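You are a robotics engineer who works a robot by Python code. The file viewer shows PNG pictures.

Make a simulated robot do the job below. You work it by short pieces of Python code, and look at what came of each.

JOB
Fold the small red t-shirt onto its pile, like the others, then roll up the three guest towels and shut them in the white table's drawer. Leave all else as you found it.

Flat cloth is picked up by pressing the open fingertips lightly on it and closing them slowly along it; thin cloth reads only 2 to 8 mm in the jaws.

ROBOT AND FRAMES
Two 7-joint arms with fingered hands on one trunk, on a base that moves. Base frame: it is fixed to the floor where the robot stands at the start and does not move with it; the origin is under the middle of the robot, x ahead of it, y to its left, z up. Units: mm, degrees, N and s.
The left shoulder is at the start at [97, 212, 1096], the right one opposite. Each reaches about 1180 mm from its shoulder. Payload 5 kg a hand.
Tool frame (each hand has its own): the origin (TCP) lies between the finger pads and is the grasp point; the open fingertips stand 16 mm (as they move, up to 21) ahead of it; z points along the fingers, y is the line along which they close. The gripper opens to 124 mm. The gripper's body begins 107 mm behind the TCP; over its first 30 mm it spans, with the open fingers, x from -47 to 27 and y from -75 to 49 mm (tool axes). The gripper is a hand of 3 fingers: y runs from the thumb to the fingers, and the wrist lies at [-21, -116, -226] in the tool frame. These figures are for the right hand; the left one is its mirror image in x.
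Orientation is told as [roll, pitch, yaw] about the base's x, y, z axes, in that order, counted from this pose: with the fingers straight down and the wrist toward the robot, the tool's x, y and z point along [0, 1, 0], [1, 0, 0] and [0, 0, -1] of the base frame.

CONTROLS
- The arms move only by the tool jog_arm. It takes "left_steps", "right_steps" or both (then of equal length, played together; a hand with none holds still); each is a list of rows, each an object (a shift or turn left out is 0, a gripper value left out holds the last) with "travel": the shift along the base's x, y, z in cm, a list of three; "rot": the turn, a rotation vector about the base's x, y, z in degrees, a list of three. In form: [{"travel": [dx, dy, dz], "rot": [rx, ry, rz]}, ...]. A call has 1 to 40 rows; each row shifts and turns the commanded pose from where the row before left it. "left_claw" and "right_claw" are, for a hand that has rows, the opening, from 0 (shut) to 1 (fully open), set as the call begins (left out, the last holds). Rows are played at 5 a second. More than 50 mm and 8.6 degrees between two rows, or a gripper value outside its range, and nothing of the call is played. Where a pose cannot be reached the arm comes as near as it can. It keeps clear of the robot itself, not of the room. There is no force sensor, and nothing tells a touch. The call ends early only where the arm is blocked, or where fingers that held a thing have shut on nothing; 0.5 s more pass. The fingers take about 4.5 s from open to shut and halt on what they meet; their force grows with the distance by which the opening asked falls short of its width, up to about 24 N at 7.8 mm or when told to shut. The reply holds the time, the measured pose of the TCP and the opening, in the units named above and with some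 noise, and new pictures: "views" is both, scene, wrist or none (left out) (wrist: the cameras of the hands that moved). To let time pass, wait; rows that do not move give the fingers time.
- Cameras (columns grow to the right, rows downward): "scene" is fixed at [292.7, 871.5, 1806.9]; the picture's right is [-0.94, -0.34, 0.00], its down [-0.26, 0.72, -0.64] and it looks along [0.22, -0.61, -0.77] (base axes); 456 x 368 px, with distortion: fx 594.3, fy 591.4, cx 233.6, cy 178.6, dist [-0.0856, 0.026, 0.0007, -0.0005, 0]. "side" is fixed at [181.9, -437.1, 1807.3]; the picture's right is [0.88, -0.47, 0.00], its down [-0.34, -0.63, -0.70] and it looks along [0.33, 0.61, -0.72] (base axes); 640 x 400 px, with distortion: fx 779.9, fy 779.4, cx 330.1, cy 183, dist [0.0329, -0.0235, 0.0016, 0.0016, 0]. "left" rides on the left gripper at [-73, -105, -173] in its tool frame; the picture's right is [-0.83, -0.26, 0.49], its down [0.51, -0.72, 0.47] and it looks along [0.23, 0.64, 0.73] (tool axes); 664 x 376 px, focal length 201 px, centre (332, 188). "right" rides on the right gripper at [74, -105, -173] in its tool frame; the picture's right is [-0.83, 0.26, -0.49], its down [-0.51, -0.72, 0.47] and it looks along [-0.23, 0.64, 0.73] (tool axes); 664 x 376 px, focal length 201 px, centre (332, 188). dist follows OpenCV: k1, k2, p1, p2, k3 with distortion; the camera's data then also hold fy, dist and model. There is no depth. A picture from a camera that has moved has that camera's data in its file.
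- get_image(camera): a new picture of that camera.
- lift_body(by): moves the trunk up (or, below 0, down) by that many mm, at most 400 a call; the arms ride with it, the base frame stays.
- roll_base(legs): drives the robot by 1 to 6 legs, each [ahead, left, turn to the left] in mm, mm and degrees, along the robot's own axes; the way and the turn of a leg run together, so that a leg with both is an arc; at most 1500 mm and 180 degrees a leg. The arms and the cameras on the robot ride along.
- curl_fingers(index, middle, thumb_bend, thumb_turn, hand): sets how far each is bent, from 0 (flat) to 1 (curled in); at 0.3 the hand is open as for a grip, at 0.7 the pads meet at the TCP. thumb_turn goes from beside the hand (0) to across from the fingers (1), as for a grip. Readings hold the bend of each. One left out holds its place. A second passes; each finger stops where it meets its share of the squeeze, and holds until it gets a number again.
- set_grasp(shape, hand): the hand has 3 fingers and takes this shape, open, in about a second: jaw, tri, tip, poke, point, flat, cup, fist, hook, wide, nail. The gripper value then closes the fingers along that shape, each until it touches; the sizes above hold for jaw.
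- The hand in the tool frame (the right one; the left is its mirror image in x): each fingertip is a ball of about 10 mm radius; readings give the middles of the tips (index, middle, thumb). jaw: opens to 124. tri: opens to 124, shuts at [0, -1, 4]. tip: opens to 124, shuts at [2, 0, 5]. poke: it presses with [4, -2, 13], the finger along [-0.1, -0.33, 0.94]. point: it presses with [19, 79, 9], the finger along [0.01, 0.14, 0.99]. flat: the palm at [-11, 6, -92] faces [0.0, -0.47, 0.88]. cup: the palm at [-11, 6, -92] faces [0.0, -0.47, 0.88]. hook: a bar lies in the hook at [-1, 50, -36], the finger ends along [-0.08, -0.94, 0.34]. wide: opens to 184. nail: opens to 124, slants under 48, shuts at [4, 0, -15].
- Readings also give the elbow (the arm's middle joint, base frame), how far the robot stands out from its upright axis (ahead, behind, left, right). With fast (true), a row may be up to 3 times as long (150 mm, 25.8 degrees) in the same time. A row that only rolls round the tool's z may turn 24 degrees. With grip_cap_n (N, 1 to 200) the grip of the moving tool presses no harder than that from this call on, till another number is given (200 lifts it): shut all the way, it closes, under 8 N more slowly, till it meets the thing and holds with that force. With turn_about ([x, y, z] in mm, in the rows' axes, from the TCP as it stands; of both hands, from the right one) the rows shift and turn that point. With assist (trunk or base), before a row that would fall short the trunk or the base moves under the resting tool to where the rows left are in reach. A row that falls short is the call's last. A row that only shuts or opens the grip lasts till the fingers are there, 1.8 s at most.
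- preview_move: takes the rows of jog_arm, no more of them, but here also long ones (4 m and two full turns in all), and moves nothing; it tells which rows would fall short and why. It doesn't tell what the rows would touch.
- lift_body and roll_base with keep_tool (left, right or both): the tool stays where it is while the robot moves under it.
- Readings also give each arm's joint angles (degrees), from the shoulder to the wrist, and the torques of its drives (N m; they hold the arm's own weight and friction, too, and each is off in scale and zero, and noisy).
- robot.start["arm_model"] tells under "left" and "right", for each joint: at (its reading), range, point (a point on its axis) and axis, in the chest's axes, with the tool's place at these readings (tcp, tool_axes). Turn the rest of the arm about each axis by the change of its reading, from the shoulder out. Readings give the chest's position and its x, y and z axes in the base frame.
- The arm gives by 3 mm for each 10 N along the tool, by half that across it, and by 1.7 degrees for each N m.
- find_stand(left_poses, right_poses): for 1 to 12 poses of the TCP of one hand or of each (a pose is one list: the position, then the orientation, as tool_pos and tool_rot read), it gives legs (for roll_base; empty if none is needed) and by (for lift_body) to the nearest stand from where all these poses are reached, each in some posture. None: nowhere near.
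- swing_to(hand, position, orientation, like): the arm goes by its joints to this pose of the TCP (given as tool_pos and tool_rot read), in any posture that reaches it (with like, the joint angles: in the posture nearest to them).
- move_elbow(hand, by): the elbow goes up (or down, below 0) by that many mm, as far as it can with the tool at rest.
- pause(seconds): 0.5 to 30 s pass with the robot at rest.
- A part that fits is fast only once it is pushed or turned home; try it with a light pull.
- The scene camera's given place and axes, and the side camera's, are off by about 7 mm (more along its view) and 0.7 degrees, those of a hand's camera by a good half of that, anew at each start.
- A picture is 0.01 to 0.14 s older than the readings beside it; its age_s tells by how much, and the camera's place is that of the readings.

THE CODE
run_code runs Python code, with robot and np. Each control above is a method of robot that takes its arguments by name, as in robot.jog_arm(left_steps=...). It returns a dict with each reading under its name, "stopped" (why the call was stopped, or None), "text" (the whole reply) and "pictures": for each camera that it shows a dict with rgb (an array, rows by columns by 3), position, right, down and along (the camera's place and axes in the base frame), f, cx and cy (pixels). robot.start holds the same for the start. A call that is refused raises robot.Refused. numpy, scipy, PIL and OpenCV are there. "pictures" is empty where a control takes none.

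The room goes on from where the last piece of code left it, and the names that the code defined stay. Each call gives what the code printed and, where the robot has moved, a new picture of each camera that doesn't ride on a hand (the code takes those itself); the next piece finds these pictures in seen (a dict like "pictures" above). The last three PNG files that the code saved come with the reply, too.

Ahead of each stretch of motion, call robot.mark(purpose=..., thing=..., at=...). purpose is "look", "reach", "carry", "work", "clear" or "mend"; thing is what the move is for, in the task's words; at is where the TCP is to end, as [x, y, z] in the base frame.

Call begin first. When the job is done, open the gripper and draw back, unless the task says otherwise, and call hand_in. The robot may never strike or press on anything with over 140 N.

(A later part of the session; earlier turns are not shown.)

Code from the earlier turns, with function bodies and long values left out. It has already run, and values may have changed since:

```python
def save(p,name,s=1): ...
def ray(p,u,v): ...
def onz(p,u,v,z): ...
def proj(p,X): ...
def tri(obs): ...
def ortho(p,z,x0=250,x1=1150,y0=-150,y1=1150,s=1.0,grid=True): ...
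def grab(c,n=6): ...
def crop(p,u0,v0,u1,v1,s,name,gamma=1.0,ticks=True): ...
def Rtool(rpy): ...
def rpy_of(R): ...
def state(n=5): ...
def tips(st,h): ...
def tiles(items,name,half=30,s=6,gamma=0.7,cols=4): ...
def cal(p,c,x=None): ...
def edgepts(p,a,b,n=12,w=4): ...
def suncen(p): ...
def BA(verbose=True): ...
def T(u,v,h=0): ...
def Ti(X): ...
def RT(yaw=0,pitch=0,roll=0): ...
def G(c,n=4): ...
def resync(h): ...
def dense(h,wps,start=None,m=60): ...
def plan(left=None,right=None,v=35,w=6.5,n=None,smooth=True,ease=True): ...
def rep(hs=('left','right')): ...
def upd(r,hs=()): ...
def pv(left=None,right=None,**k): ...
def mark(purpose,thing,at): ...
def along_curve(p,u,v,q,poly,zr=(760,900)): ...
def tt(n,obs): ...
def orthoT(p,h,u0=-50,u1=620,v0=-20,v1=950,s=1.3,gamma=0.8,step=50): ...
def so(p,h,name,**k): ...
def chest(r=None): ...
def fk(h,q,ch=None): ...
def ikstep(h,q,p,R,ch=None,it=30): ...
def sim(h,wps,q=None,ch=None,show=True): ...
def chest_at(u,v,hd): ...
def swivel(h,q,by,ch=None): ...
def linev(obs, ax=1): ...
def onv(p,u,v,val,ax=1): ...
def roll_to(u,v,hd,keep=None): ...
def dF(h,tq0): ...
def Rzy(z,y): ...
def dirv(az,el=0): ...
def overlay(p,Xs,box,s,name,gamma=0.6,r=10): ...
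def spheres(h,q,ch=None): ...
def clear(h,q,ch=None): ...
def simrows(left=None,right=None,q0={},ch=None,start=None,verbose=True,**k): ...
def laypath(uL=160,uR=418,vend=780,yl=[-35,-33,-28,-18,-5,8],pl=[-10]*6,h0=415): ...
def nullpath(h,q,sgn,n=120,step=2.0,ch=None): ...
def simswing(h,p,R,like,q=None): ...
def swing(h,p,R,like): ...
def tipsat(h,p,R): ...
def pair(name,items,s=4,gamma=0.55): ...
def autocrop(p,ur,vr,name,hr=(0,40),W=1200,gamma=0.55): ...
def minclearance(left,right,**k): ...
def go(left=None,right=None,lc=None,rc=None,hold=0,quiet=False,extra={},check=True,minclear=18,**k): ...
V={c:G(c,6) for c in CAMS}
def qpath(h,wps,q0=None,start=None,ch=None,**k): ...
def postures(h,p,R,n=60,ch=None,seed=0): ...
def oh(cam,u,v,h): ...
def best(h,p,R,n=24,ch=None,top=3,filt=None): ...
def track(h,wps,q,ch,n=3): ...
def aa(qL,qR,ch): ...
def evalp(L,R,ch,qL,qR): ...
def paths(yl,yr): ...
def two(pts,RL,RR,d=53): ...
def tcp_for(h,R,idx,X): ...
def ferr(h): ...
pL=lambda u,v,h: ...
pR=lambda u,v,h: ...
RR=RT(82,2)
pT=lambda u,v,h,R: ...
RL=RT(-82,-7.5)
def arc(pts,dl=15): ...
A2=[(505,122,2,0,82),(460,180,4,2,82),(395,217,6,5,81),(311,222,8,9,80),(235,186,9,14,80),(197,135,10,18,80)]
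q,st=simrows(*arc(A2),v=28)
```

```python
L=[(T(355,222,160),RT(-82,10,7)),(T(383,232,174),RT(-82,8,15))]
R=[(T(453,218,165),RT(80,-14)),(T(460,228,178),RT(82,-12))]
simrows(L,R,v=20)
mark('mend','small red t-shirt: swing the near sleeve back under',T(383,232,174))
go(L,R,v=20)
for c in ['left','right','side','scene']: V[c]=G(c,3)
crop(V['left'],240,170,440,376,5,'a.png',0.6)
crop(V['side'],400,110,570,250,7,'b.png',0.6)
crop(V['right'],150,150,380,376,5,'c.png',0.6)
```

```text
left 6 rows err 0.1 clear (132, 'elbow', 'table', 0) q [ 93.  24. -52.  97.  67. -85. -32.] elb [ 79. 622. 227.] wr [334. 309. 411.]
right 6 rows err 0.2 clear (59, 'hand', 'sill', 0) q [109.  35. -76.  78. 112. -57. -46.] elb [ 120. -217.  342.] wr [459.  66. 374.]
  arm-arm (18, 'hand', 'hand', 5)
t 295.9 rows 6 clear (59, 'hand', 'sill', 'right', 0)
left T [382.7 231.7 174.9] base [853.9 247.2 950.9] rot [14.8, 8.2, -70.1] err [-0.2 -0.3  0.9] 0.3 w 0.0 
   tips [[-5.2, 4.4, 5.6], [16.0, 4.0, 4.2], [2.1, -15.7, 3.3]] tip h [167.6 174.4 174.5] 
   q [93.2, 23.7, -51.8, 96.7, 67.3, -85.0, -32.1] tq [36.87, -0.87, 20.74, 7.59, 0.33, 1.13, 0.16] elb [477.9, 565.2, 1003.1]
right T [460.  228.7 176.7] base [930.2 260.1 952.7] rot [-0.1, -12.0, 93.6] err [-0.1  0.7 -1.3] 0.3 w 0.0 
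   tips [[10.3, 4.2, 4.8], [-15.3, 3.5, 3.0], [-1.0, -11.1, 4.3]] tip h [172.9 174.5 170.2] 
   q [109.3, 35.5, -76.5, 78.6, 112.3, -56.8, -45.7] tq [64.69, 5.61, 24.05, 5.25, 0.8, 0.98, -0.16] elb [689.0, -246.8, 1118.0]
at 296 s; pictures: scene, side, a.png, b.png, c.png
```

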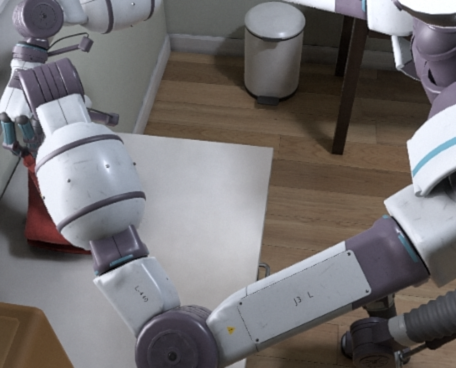

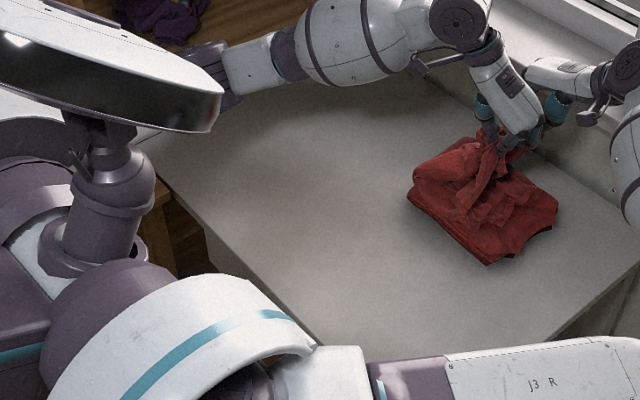

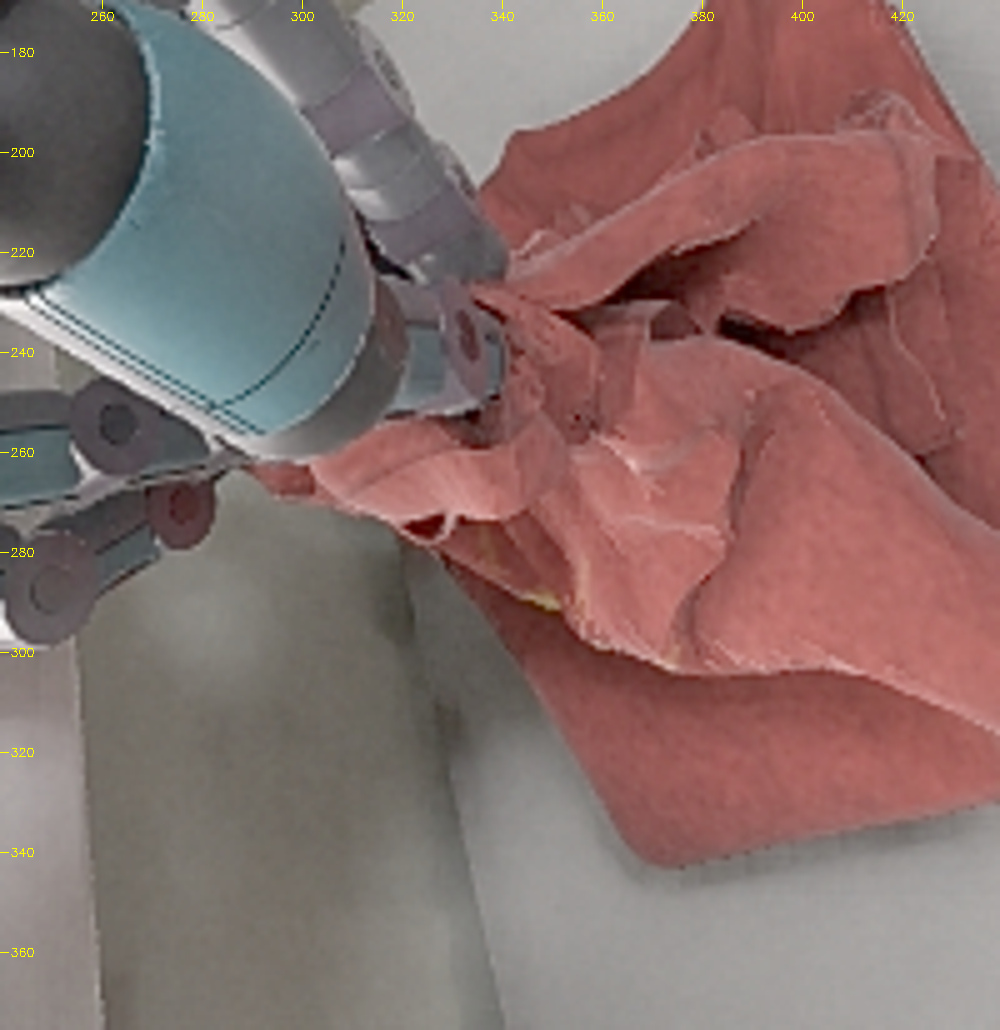

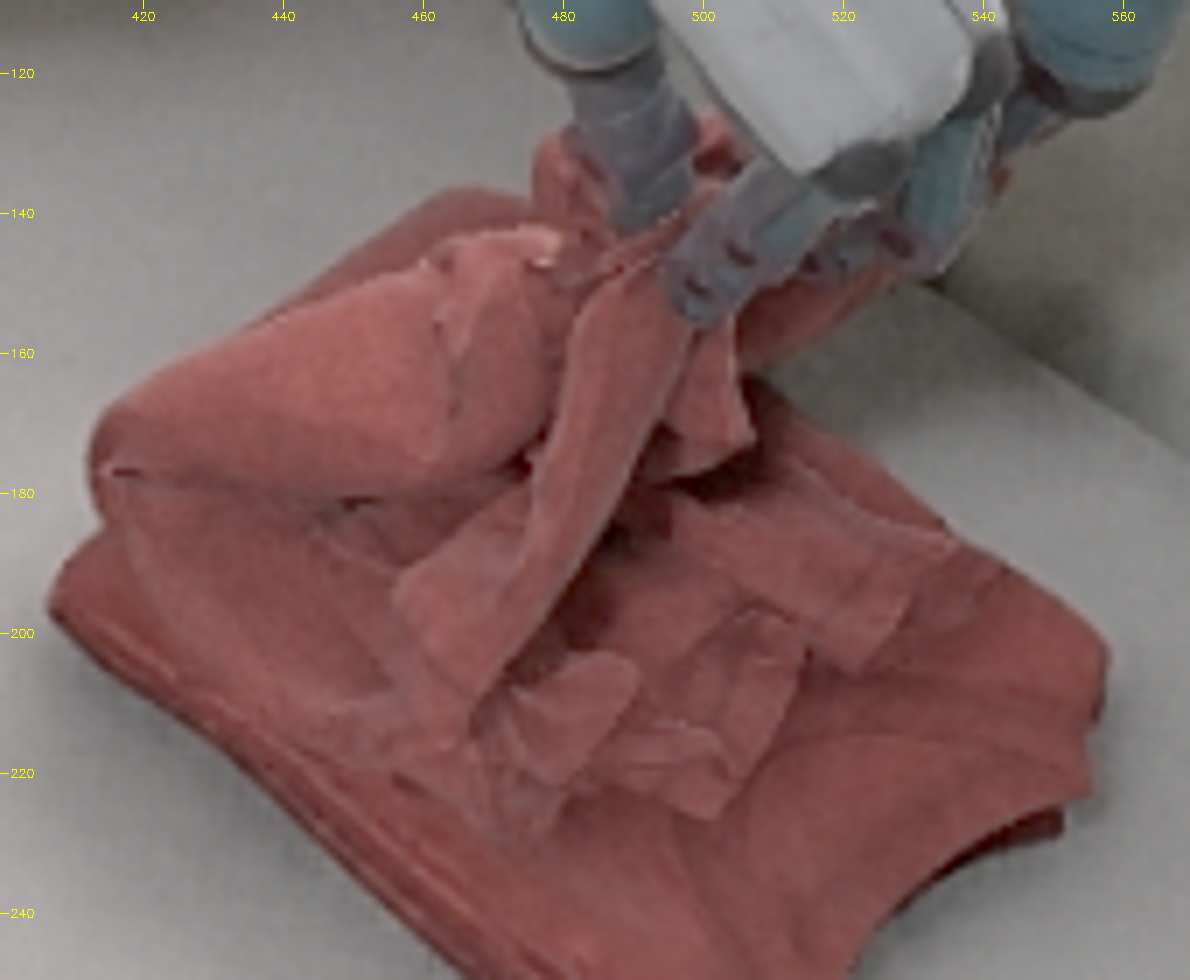

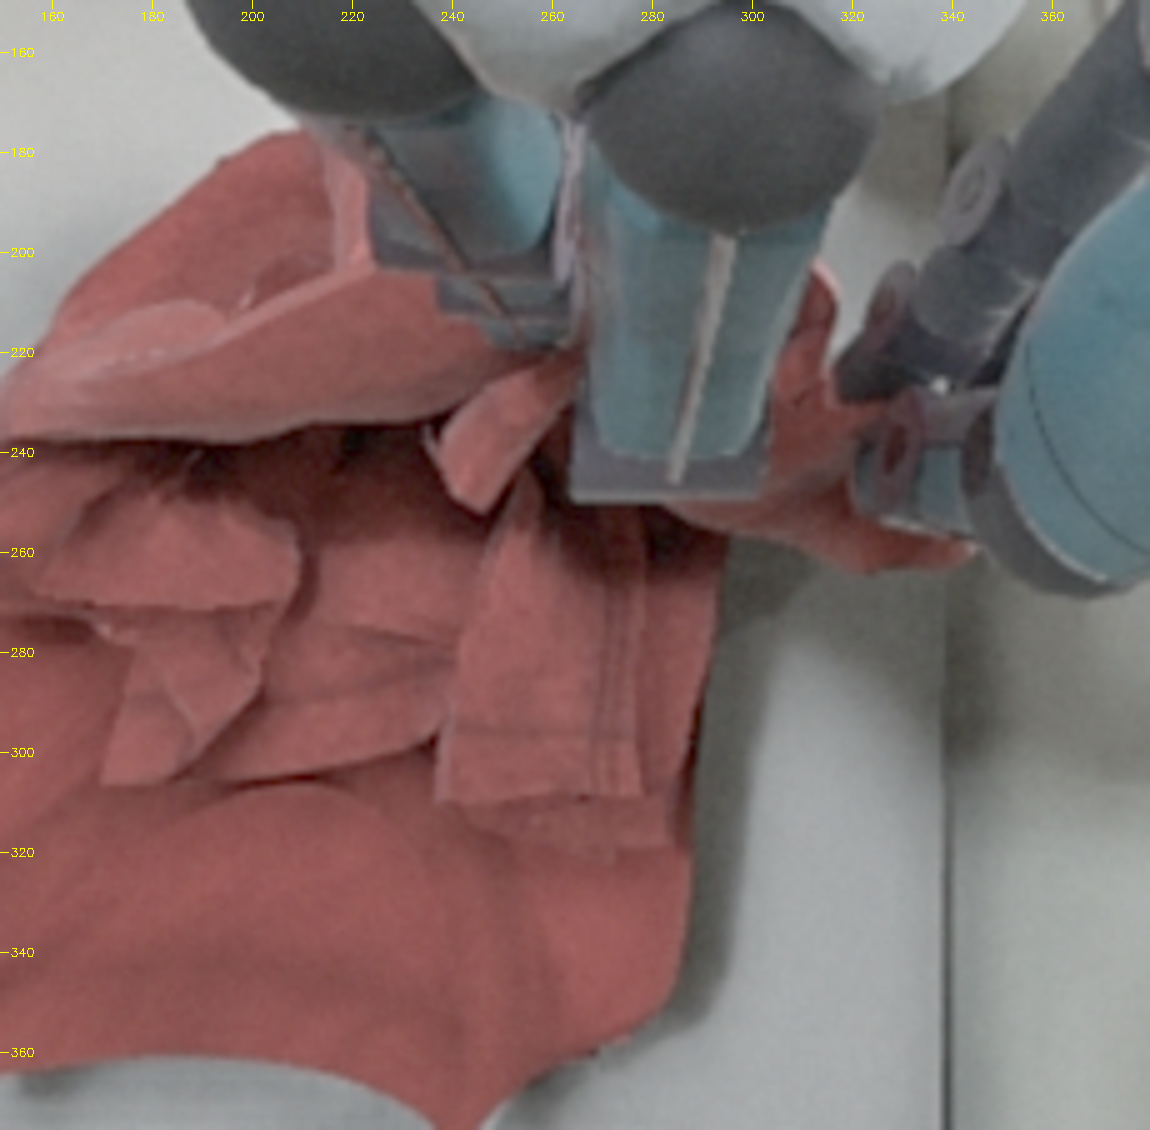

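```python
L=[(T(360,280,205),RT(-82,3,9)),(T(325,350,218),RT(-82,-2,3)),(T(310,400,205),RT(-82,-5,0))]
R=[(T(455,275,210),RT(82,-9)),(T(447,345,224),RT(82,-5)),(T(443,400,216),RT(82,-2))]
simrows(L,R,v=26)
mark('mend','small red t-shirt: take neck half back to regrip the near shoulder',T(310,400,205))
go(L,R,v=26)
for c in ['left','right','side','scene']: V[c]=G(c,3)
crop(V['left'],220,150,460,376,4,'a.png',0.6)
crop(V['side'],380,40,570,250,5,'b.png',0.6)
crop(V['right'],130,150,380,376,4,'c.png',0.6)
```

```text
left 10 rows err 0.1 clear (85, 'elbow', 'towels', 9) q [ 83.  41. -35. 101.  93. -88. -38.] elb [-19. 744. 210.] wr [312. 537. 420.]
right 10 rows err 0.1 clear (62, 'wrist', 'wall2', 0) q [119.  17. -84.  71. 105. -60. -29.] elb [176. -74. 403.] wr [447. 275. 437.]
  arm-arm (19, 'hand', 'hand', 0)
t 298.6 rows 10 clear (62, 'wrist', 'wall2', 'right', 0)
left T [310.2 400.2 206. ] base [748.4 397.2 982. ] rot [0.3, -4.9, -70.1] err [0.2 0.2 1. ] 0.3 w 0.0 
   tips [[-5.2, 4.4, 5.6], [16.0, 4.0, 4.2], [2.1, -15.7, 3.3]] tip h [200.8 202.2 201.4] 
   q [83.8, 41.1, -36.0, 101.3, 93.3, -87.5, -37.7] tq [31.87, 6.22, 18.6, 6.17, 1.19, 0.95, 0.16] elb [354.9, 669.0, 989.9]
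right T [442.6 400.9 214.7] base [877.8 425.1 990.7] rot [0.1, -1.7, 93.9] err [-0.6  0.8 -1.3] 0.3 w 0.0 
   tips [[10.3, 4.2, 4.8], [-15.3, 3.5, 3.0], [-1.0, -11.1, 4.3]] tip h [210.  211.8 210.1] 
   q [118.3, 17.1, -83.2, 71.0, 103.9, -60.3, -29.3] tq [68.16, 3.09, 22.88, 2.81, 0.47, 1.08, -0.28] elb [714.0, -93.0, 1176.0]
at 303 s; pictures: scene, side, a.png, b.png, c.png
```

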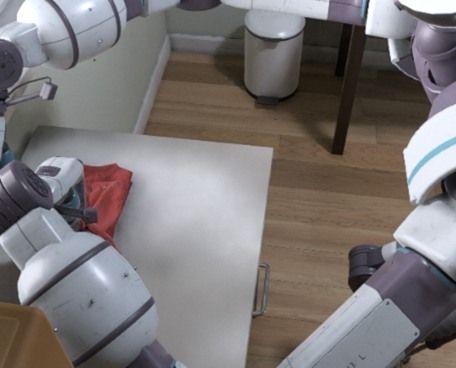

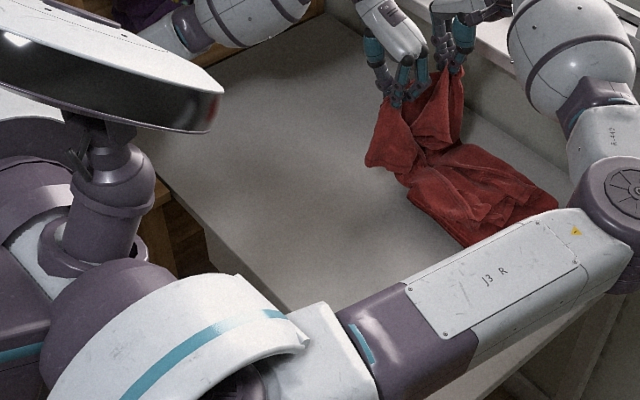

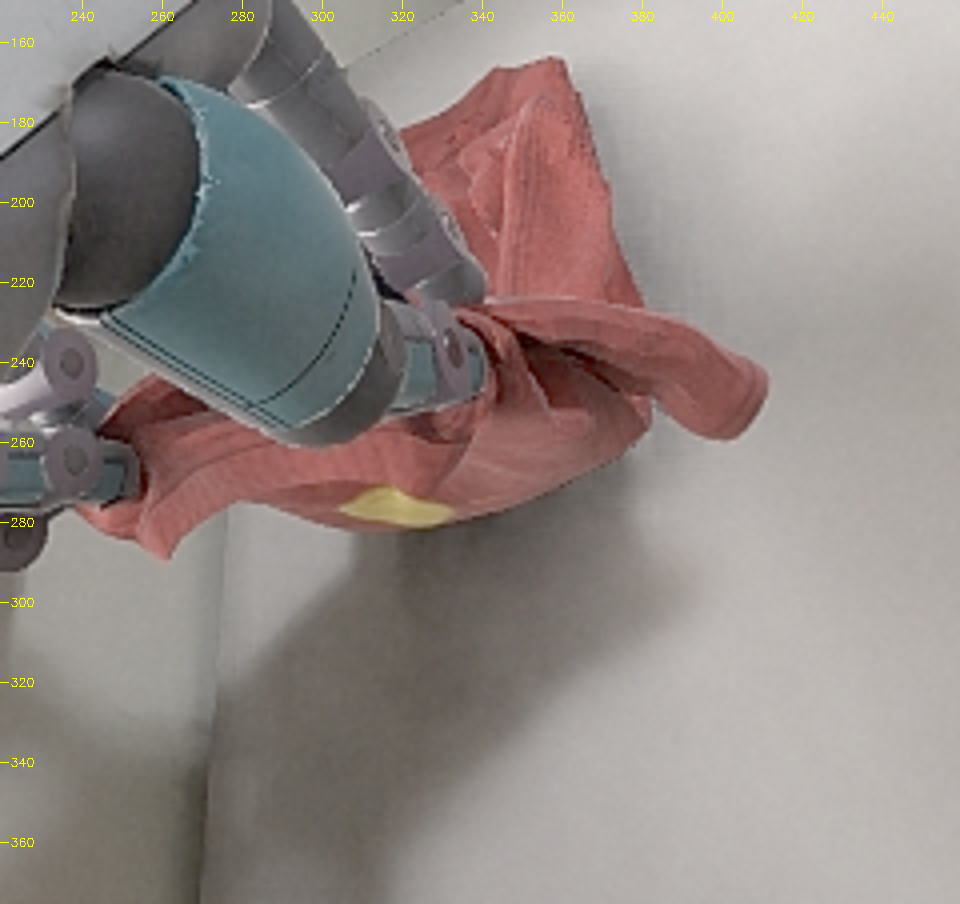

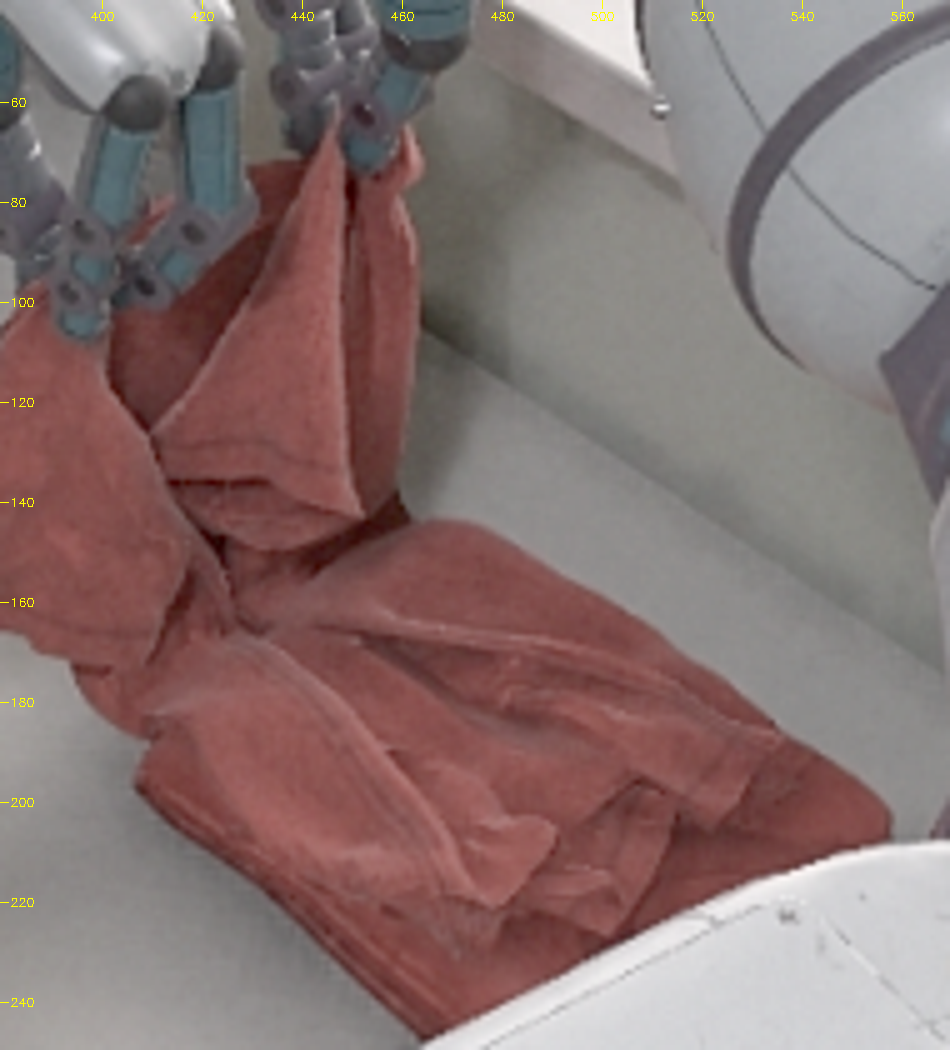

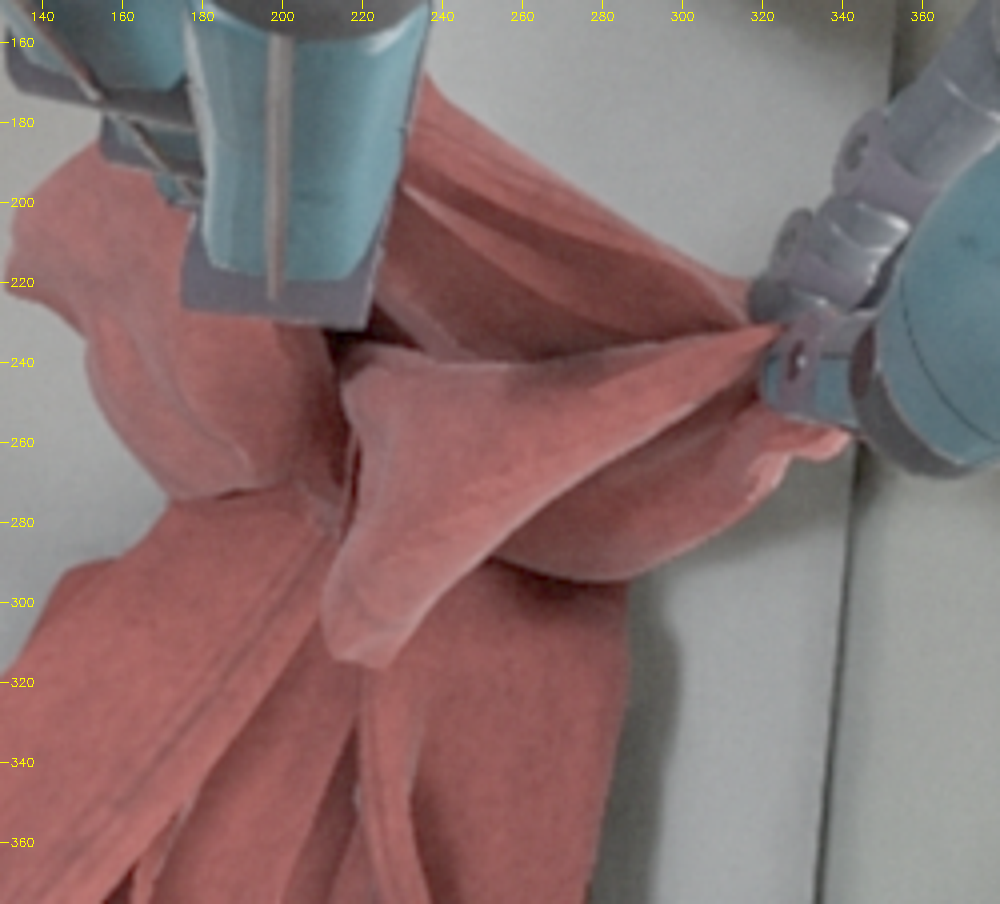

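```python
RL=RT(-82,-5);RR=RT(82,0)
L=[(T(309,455,168),RL),(T(308,497,110),RL),(T(308,517,55),RL),(T(308,518,27),RL)]
R=[(T(441,462,180),RR),(T(439,507,120),RR),(T(438,529,58),RR),(T(438,531,28),RR)]
simrows(L,R,v=26)
mark('mend','small red t-shirt: lay neck half back to fold the near sleeve in',T(308,518,27))
go(L,R,v=26,hold=1)
for c in ['left','right','side','scene']: V[c]=G(c,2)
so(V['left'],10,'a.png',u0=200,u1=500,v0=330,v1=640,s=3,gamma=0.55)
autocrop(V['side'],(220,500),(330,620),'b.png',hr=(0,60))
```

```text
left 11 rows err 0.1 clear (43, 'elbow', 'towels', 10) q [ 69.  48. -34.  92.  94. -81. -60.] elb [-107.  784.  168.] wr [310. 655. 242.]
right 11 rows err 0.1 clear (33, 'wrist', 'sill', 10) q [108.  -0. -88.  52.  99. -51. -34.] elb [168.  71. 311.] wr [443. 413. 253.]
  arm-arm (47, 'hand', 'hand', 8)
t 306.9 rows 12 clear (33, 'wrist', 'sill', 'right', 10)
left T [307.5 518.   27.4] base [721.6 512.  803.4] rot [0.0, -4.9, -70.2] err [-0.5 -0.1  0.4] 0.1 w 0.0 
   tips [[-5.2, 4.4, 5.6], [16.0, 4.0, 4.2], [2.1, -15.7, 3.3]] tip h [22.2 23.6 22.8] 
   q [68.4, 47.3, -33.3, 92.2, 93.5, -81.0, -59.9] tq [28.67, 13.42, 20.77, 10.08, 1.29, 0.63, 0.13] elb [260.9, 685.1, 943.1]
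right T [437.4 532.4  27.7] base [845.8 552.7 803.7] rot [0.0, 0.1, 94.0] err [-0.8  1.2 -0.3] 0.2 w 0.0 
   tips [[10.3, 4.2, 4.8], [-15.3, 3.5, 3.0], [-1.0, -11.1, 4.3]] tip h [22.9 24.7 23.4] 
   q [108.0, -0.4, -88.9, 51.7, 99.5, -51.0, -34.6] tq [67.38, -0.5, 17.34, 4.2, 0.37, 0.61, -0.21] elb [676.0, 48.1, 1088.9]
at 307 s; pictures: scene, side, a.png, b.png
```

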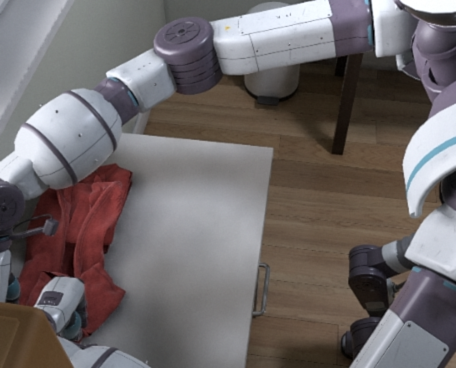

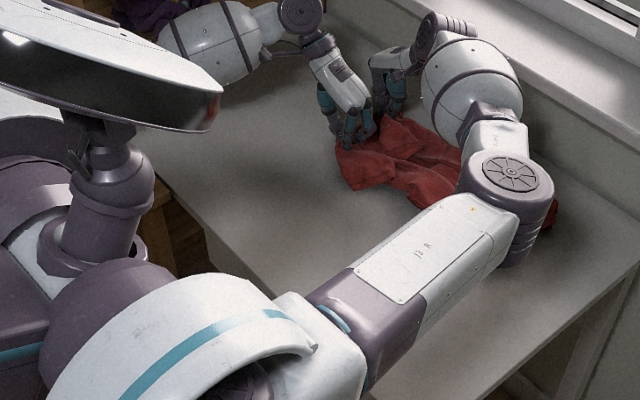

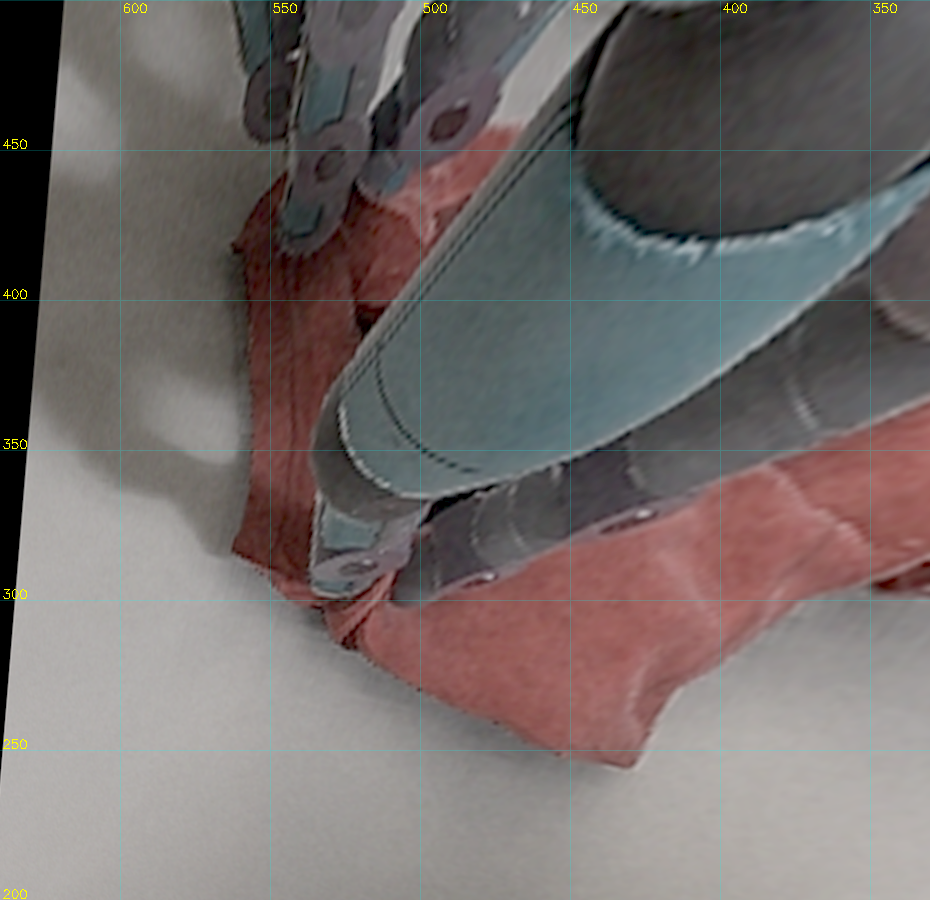

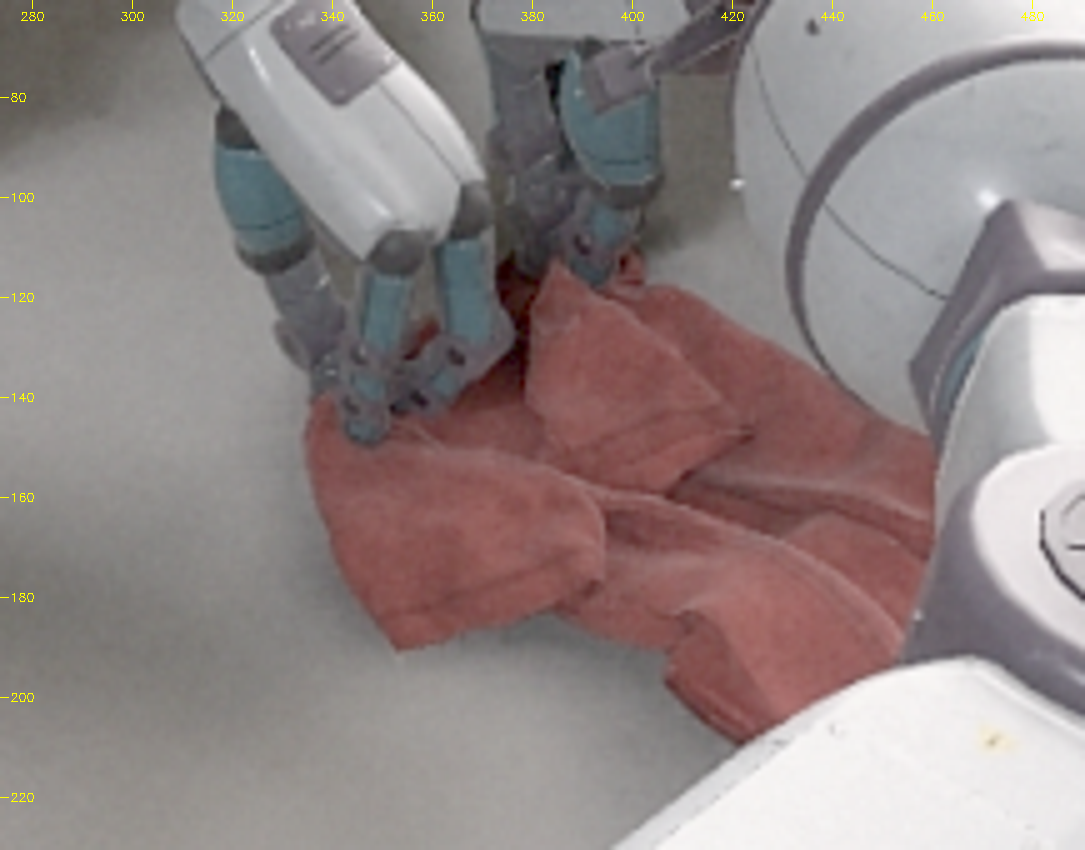

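```python
mark('clear','small red t-shirt: let the shoulders go',T(438,546,23))
go([(T(308,518,20.5),RL)],[(T(438,531,22.5),RR)],n=1,quiet=True);print(ferr('left'),ferr('right'))
go([(T(306,536,19.5),RL)],[(T(439,547,21.5),RR)],lc=0.36,rc=0.33,n=8,ease=False,quiet=True);print(ferr('left'),ferr('right'))
RS=RT(45,-2)
L=[(T(306,538,70),RL),(T(300,590,130),RL),(T(300,625,150),RL)]
R=[(T(439,545,72),RR),(T(380,470,115),RT(68,-1)),(T(268,436,100),RS)]
simrows(L,R)
mark('reach','small red t-shirt (near sleeve)',T(268,436,100))
go(L,R,rc=0.3)
for c in ['left','right','side','scene']: V[c]=G(c,2)
so(V['right'],10,'a.png',u0=200,u1=500,v0=330,v1=640,s=3,gamma=0.55)
so(V['left'],10,'b.png',u0=200,u1=500,v0=330,v1=640,s=3,gamma=0.55)
autocrop(V['side'],(220,500),(330,620),'c.png',hr=(0,60))
```

```text
1.7999999999999545 2.5
0.7000000000000455 1.8999999999999773
left 10 rows err 0.2 clear (35, 'fore', 'board1', 9) q [ 75.  54. -28.  89. 102. -92. -62.] elb [-115.  822.  230.] wr [302. 762. 365.]
right 10 rows err 0.1 clear (37, 'wrist', 'sill', 0) q [118.  21. -99. 108.  52. -57.  59.] elb [ 169. -103.  393.] wr [196. 333. 321.]
  arm-arm (47, 'hand', 'hand', 2)
t 313.9 rows 10 clear (35, 'fore', 'board1', 'left', 9)
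left T [300.  625.3 150.4] base [692.2 615.4 926.4] rot [0.0, -4.8, -70.2] err [-0.1  0.2  0.4] 0.2 w 43.7 
   tips [[-8.1, 32.0, 5.3], [16.6, 32.3, 5.0], [0.6, -32.2, 3.6]] tip h [147.8 148.1 144.1] 
   q [75.2, 54.9, -28.3, 89.2, 102.4, -91.5, -61.6] tq [29.12, 15.25, 20.75, 7.17, 1.38, 0.48, 0.15] elb [245.1, 724.9, 1008.0]
right T [268.3 436.7  98.8] base [699.9 424.4 874.8] rot [0.0, -2.1, 57.0] err [ 0.2  0.8 -1.2] 0.2 w 37.5 
   tips [[8.8, 27.9, 4.4], [-15.7, 27.7, 5.5], [0.8, -29.5, 4.0]] tip h [95.4 94.3 93.7] 
   q [118.4, 20.8, -99.4, 108.2, 51.8, -56.3, 58.6] tq [58.66, 2.09, 24.92, 1.81, -0.69, 0.7, -0.27] elb [714.0, -123.9, 1167.9]
at 314 s; pictures: scene, side, a.png, b.png, c.png
```

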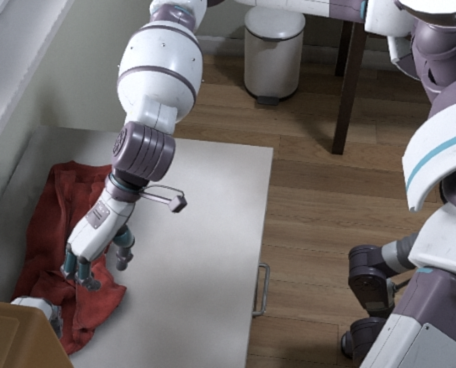

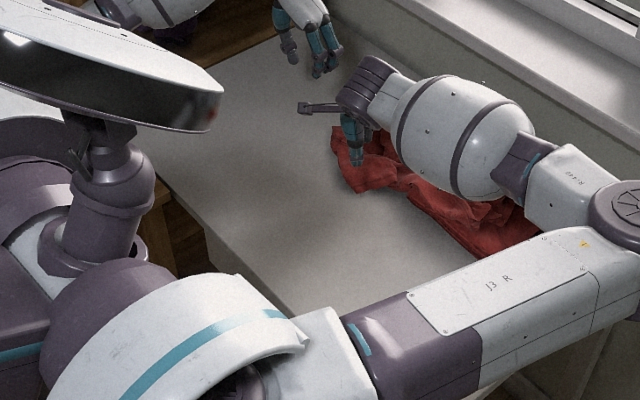

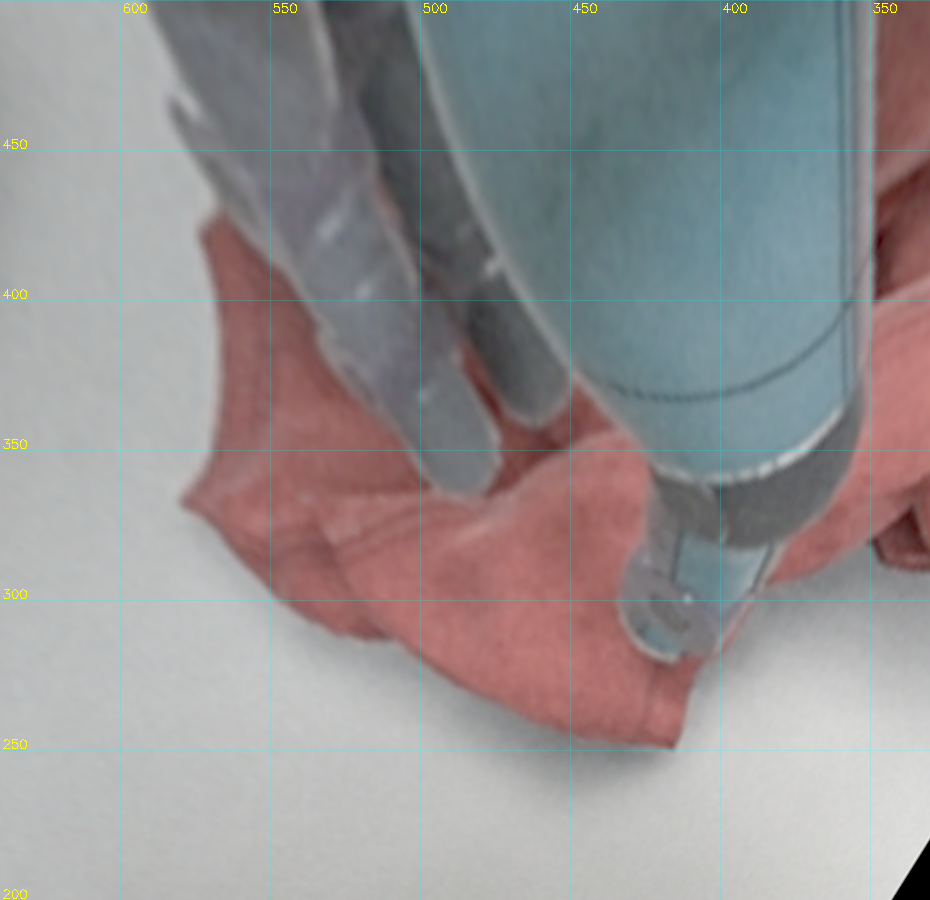

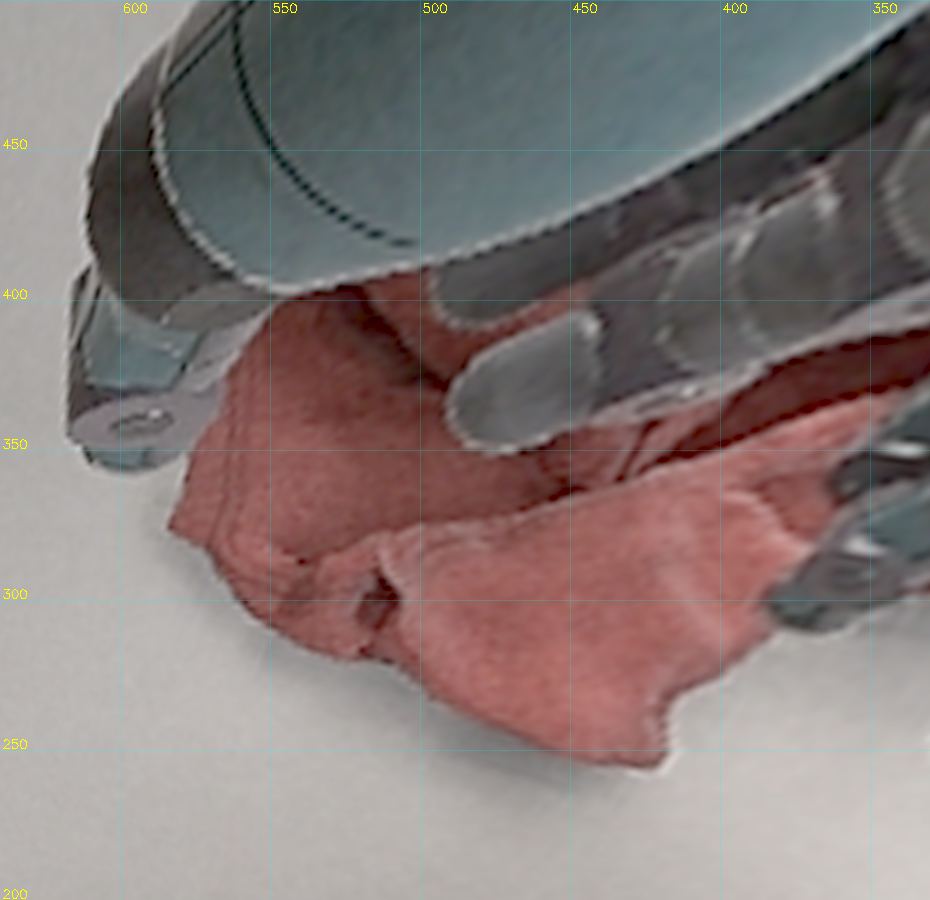

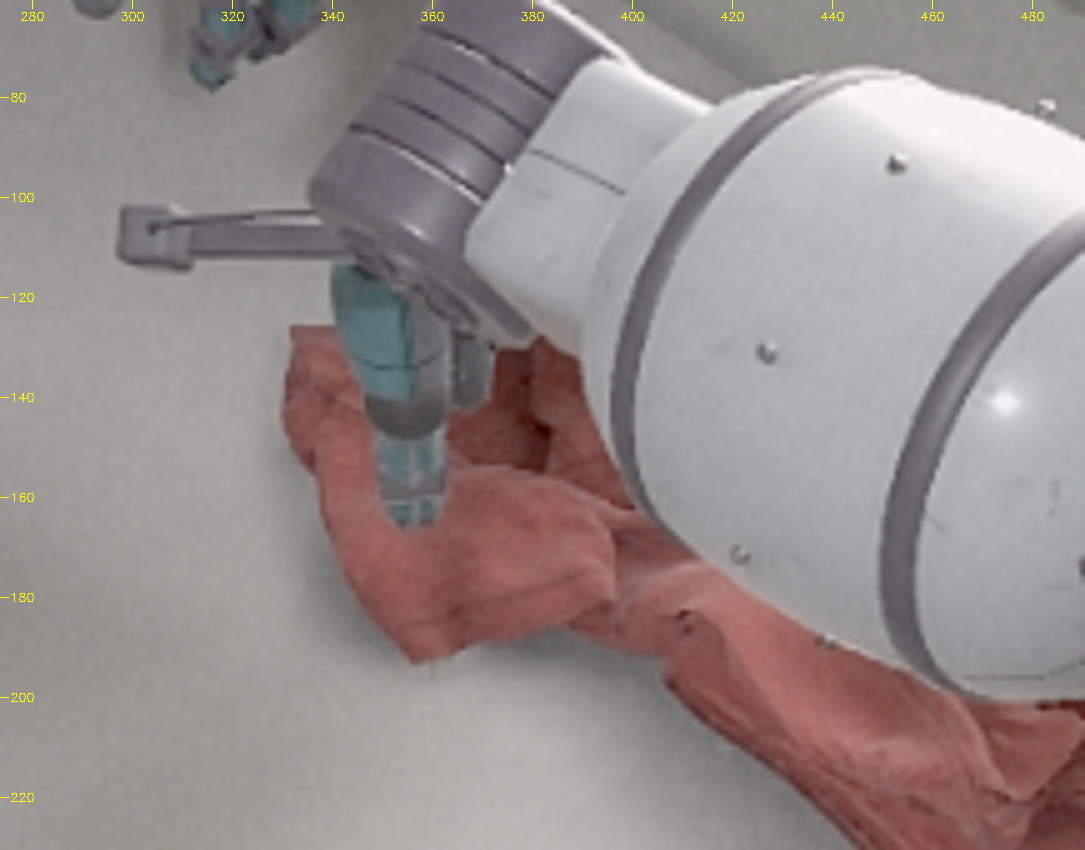

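```python
RS=RT(75,-2,-8)
R=[(T(272,445,55),RS),(T(273,448,19.5),RS)]
mark('mend','small red t-shirt: pinch near sleeve to fold it in',R[-1][0])
go(None,R,rc=0.29,v=26,hold=1);e=ferr('right');print(e)
if 1<e<5:
    go(None,[(T(276,460,19.5+max(0,e-2.3)),RS)],rc=0,n=7,hold=2,ease=False)
for c in ['left','right']: V[c]=G(c,2)
crop(V['right'],240,140,420,320,5,'a.png',0.6)
so(V['left'],10,'b.png',u0=200,u1=500,v0=330,v1=640,s=3,gamma=0.55)
```

```text
t 315.9 rows 9 clear (70, 'hand', 'table', 'right', 7)
right T [272.5 449.2  22.2] base [701.4 437.4 798.2] rot [-8.0, -1.8, 86.9] err [-0.8  1.   2.7] 0.2 w 36.6 
   tips [[8.8, 27.9, 4.4], [-14.8, 27.0, 4.8], [-0.4, -29.5, 3.6]] tip h [17.5 20.4 17.8] 
   q [117.5, 18.4, -107.3, 100.6, 60.7, -37.4, 23.1] tq [53.16, 1.66, 17.43, 1.62, -0.08, 0.43, -0.37] elb [713.1, -105.0, 1155.9]
2.7000000000000455
t 318.0 rows 9 clear (70, 'hand', 'table', 'right', 0)
right T [276.  461.2  22.8] base [702.4 449.9 798.8] rot [-8.0, -1.9, 86.9] err [-0.2  1.2  2.9] 0.1 w 0.0 
   tips [[10.4, 4.6, 5.3], [-14.4, 4.4, 5.3], [-0.6, -12.3, 5.3]] tip h [16.3 19.7 17.2] 
   q [117.2, 17.0, -106.9, 99.1, 61.1, -37.5, 22.7] tq [52.75, 0.67, 18.92, 2.74, -0.14, 0.56, -0.16] elb [713.1, -93.9, 1154.1]
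at 318 s; pictures: scene, side, a.png, b.png
```

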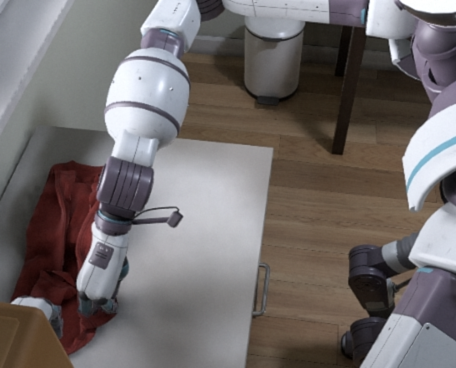

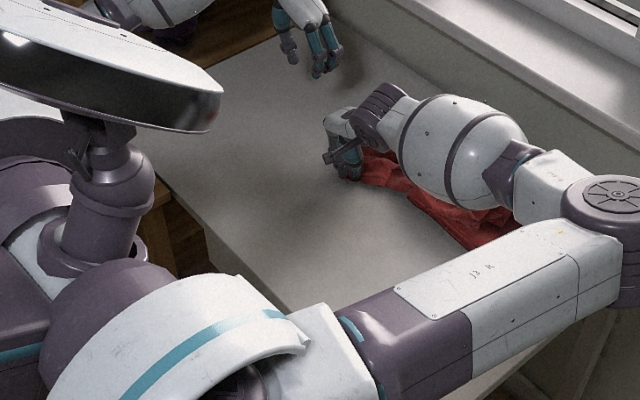

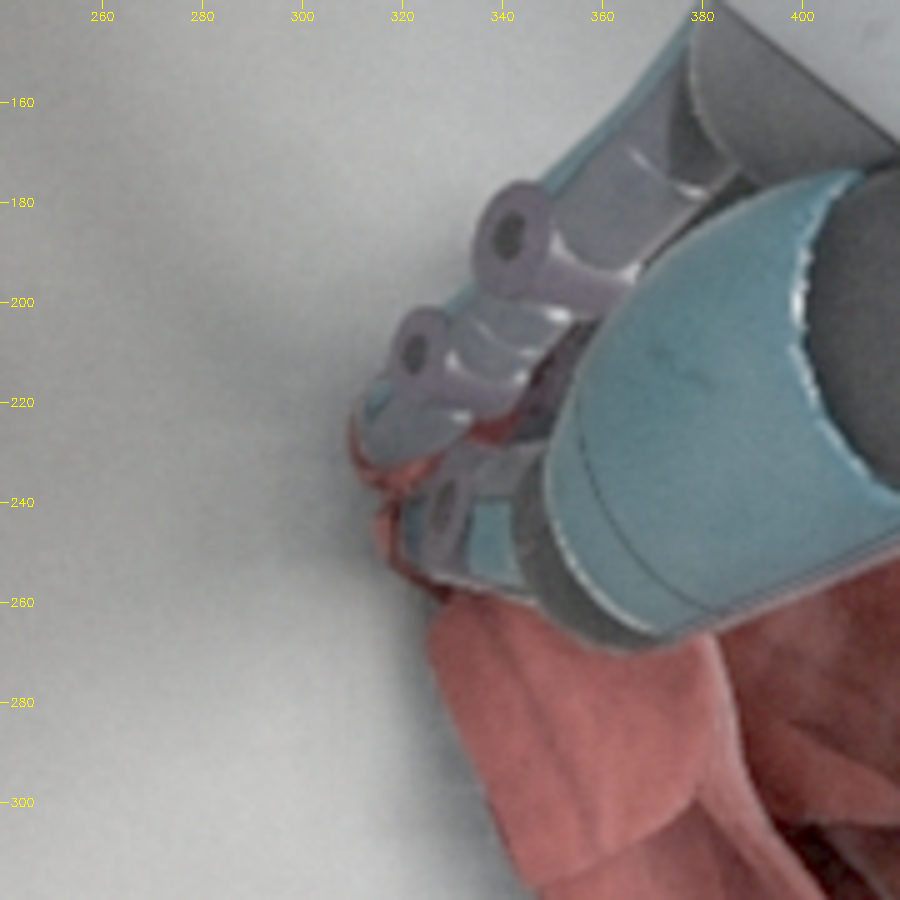

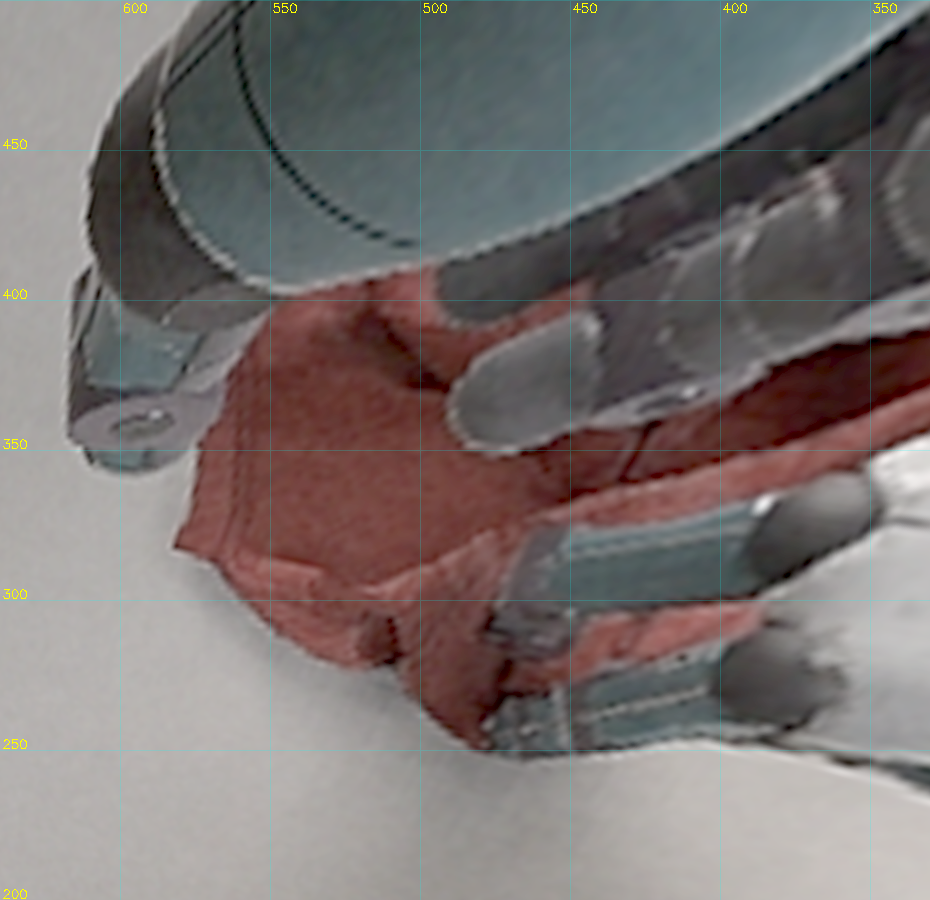

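```python
R=[(T(280,466,58),RT(76,-2,0)),(T(320,472,82),RT(78,-2,12)),(T(372,474,62),RT(80,-2,22))]
simrows(None,R,v=22)
mark('mend','small red t-shirt: fold near sleeve in',R[-1][0])
go(None,R,v=22)
for c in ['left','right']: V[c]=G(c,2)
so(V['right'],10,'a.png',u0=200,u1=500,v0=330,v1=640,s=3,gamma=0.55)
so(V['left'],10,'b.png',u0=200,u1=500,v0=330,v1=640,s=3,gamma=0.55)
```

```text
right 8 rows err 0.2 clear (27, 'wrist', 'sill', 7) q [109.   9. -90.  60. 120. -58. -32.] elb [173.  -2. 320.] wr [453. 335. 259.]
  arm-arm (69, 'hand', 'hand', 3)
t 320.4 rows 8 clear (27, 'wrist', 'sill', 'right', 7)
right T [371.9 475.4  61.4] base [793.3 483.5 837.4] rot [22.1, -1.9, 91.9] err [-0.4  1.4 -0.6] 0.2 w 0.0 
   tips [[11.7, 2.9, 4.5], [-15.9, 6.1, 5.3], [-3.2, -9.6, 4.5]] tip h [61.7 50.7 55.7] 
   q [108.7, 8.5, -89.2, 59.7, 119.3, -58.6, -31.5] tq [69.69, -0.7, 20.84, 5.12, 0.91, 0.49, -0.31] elb [695.9, -24.0, 1092.1]
at 321 s; pictures: scene, side, a.png, b.png
```

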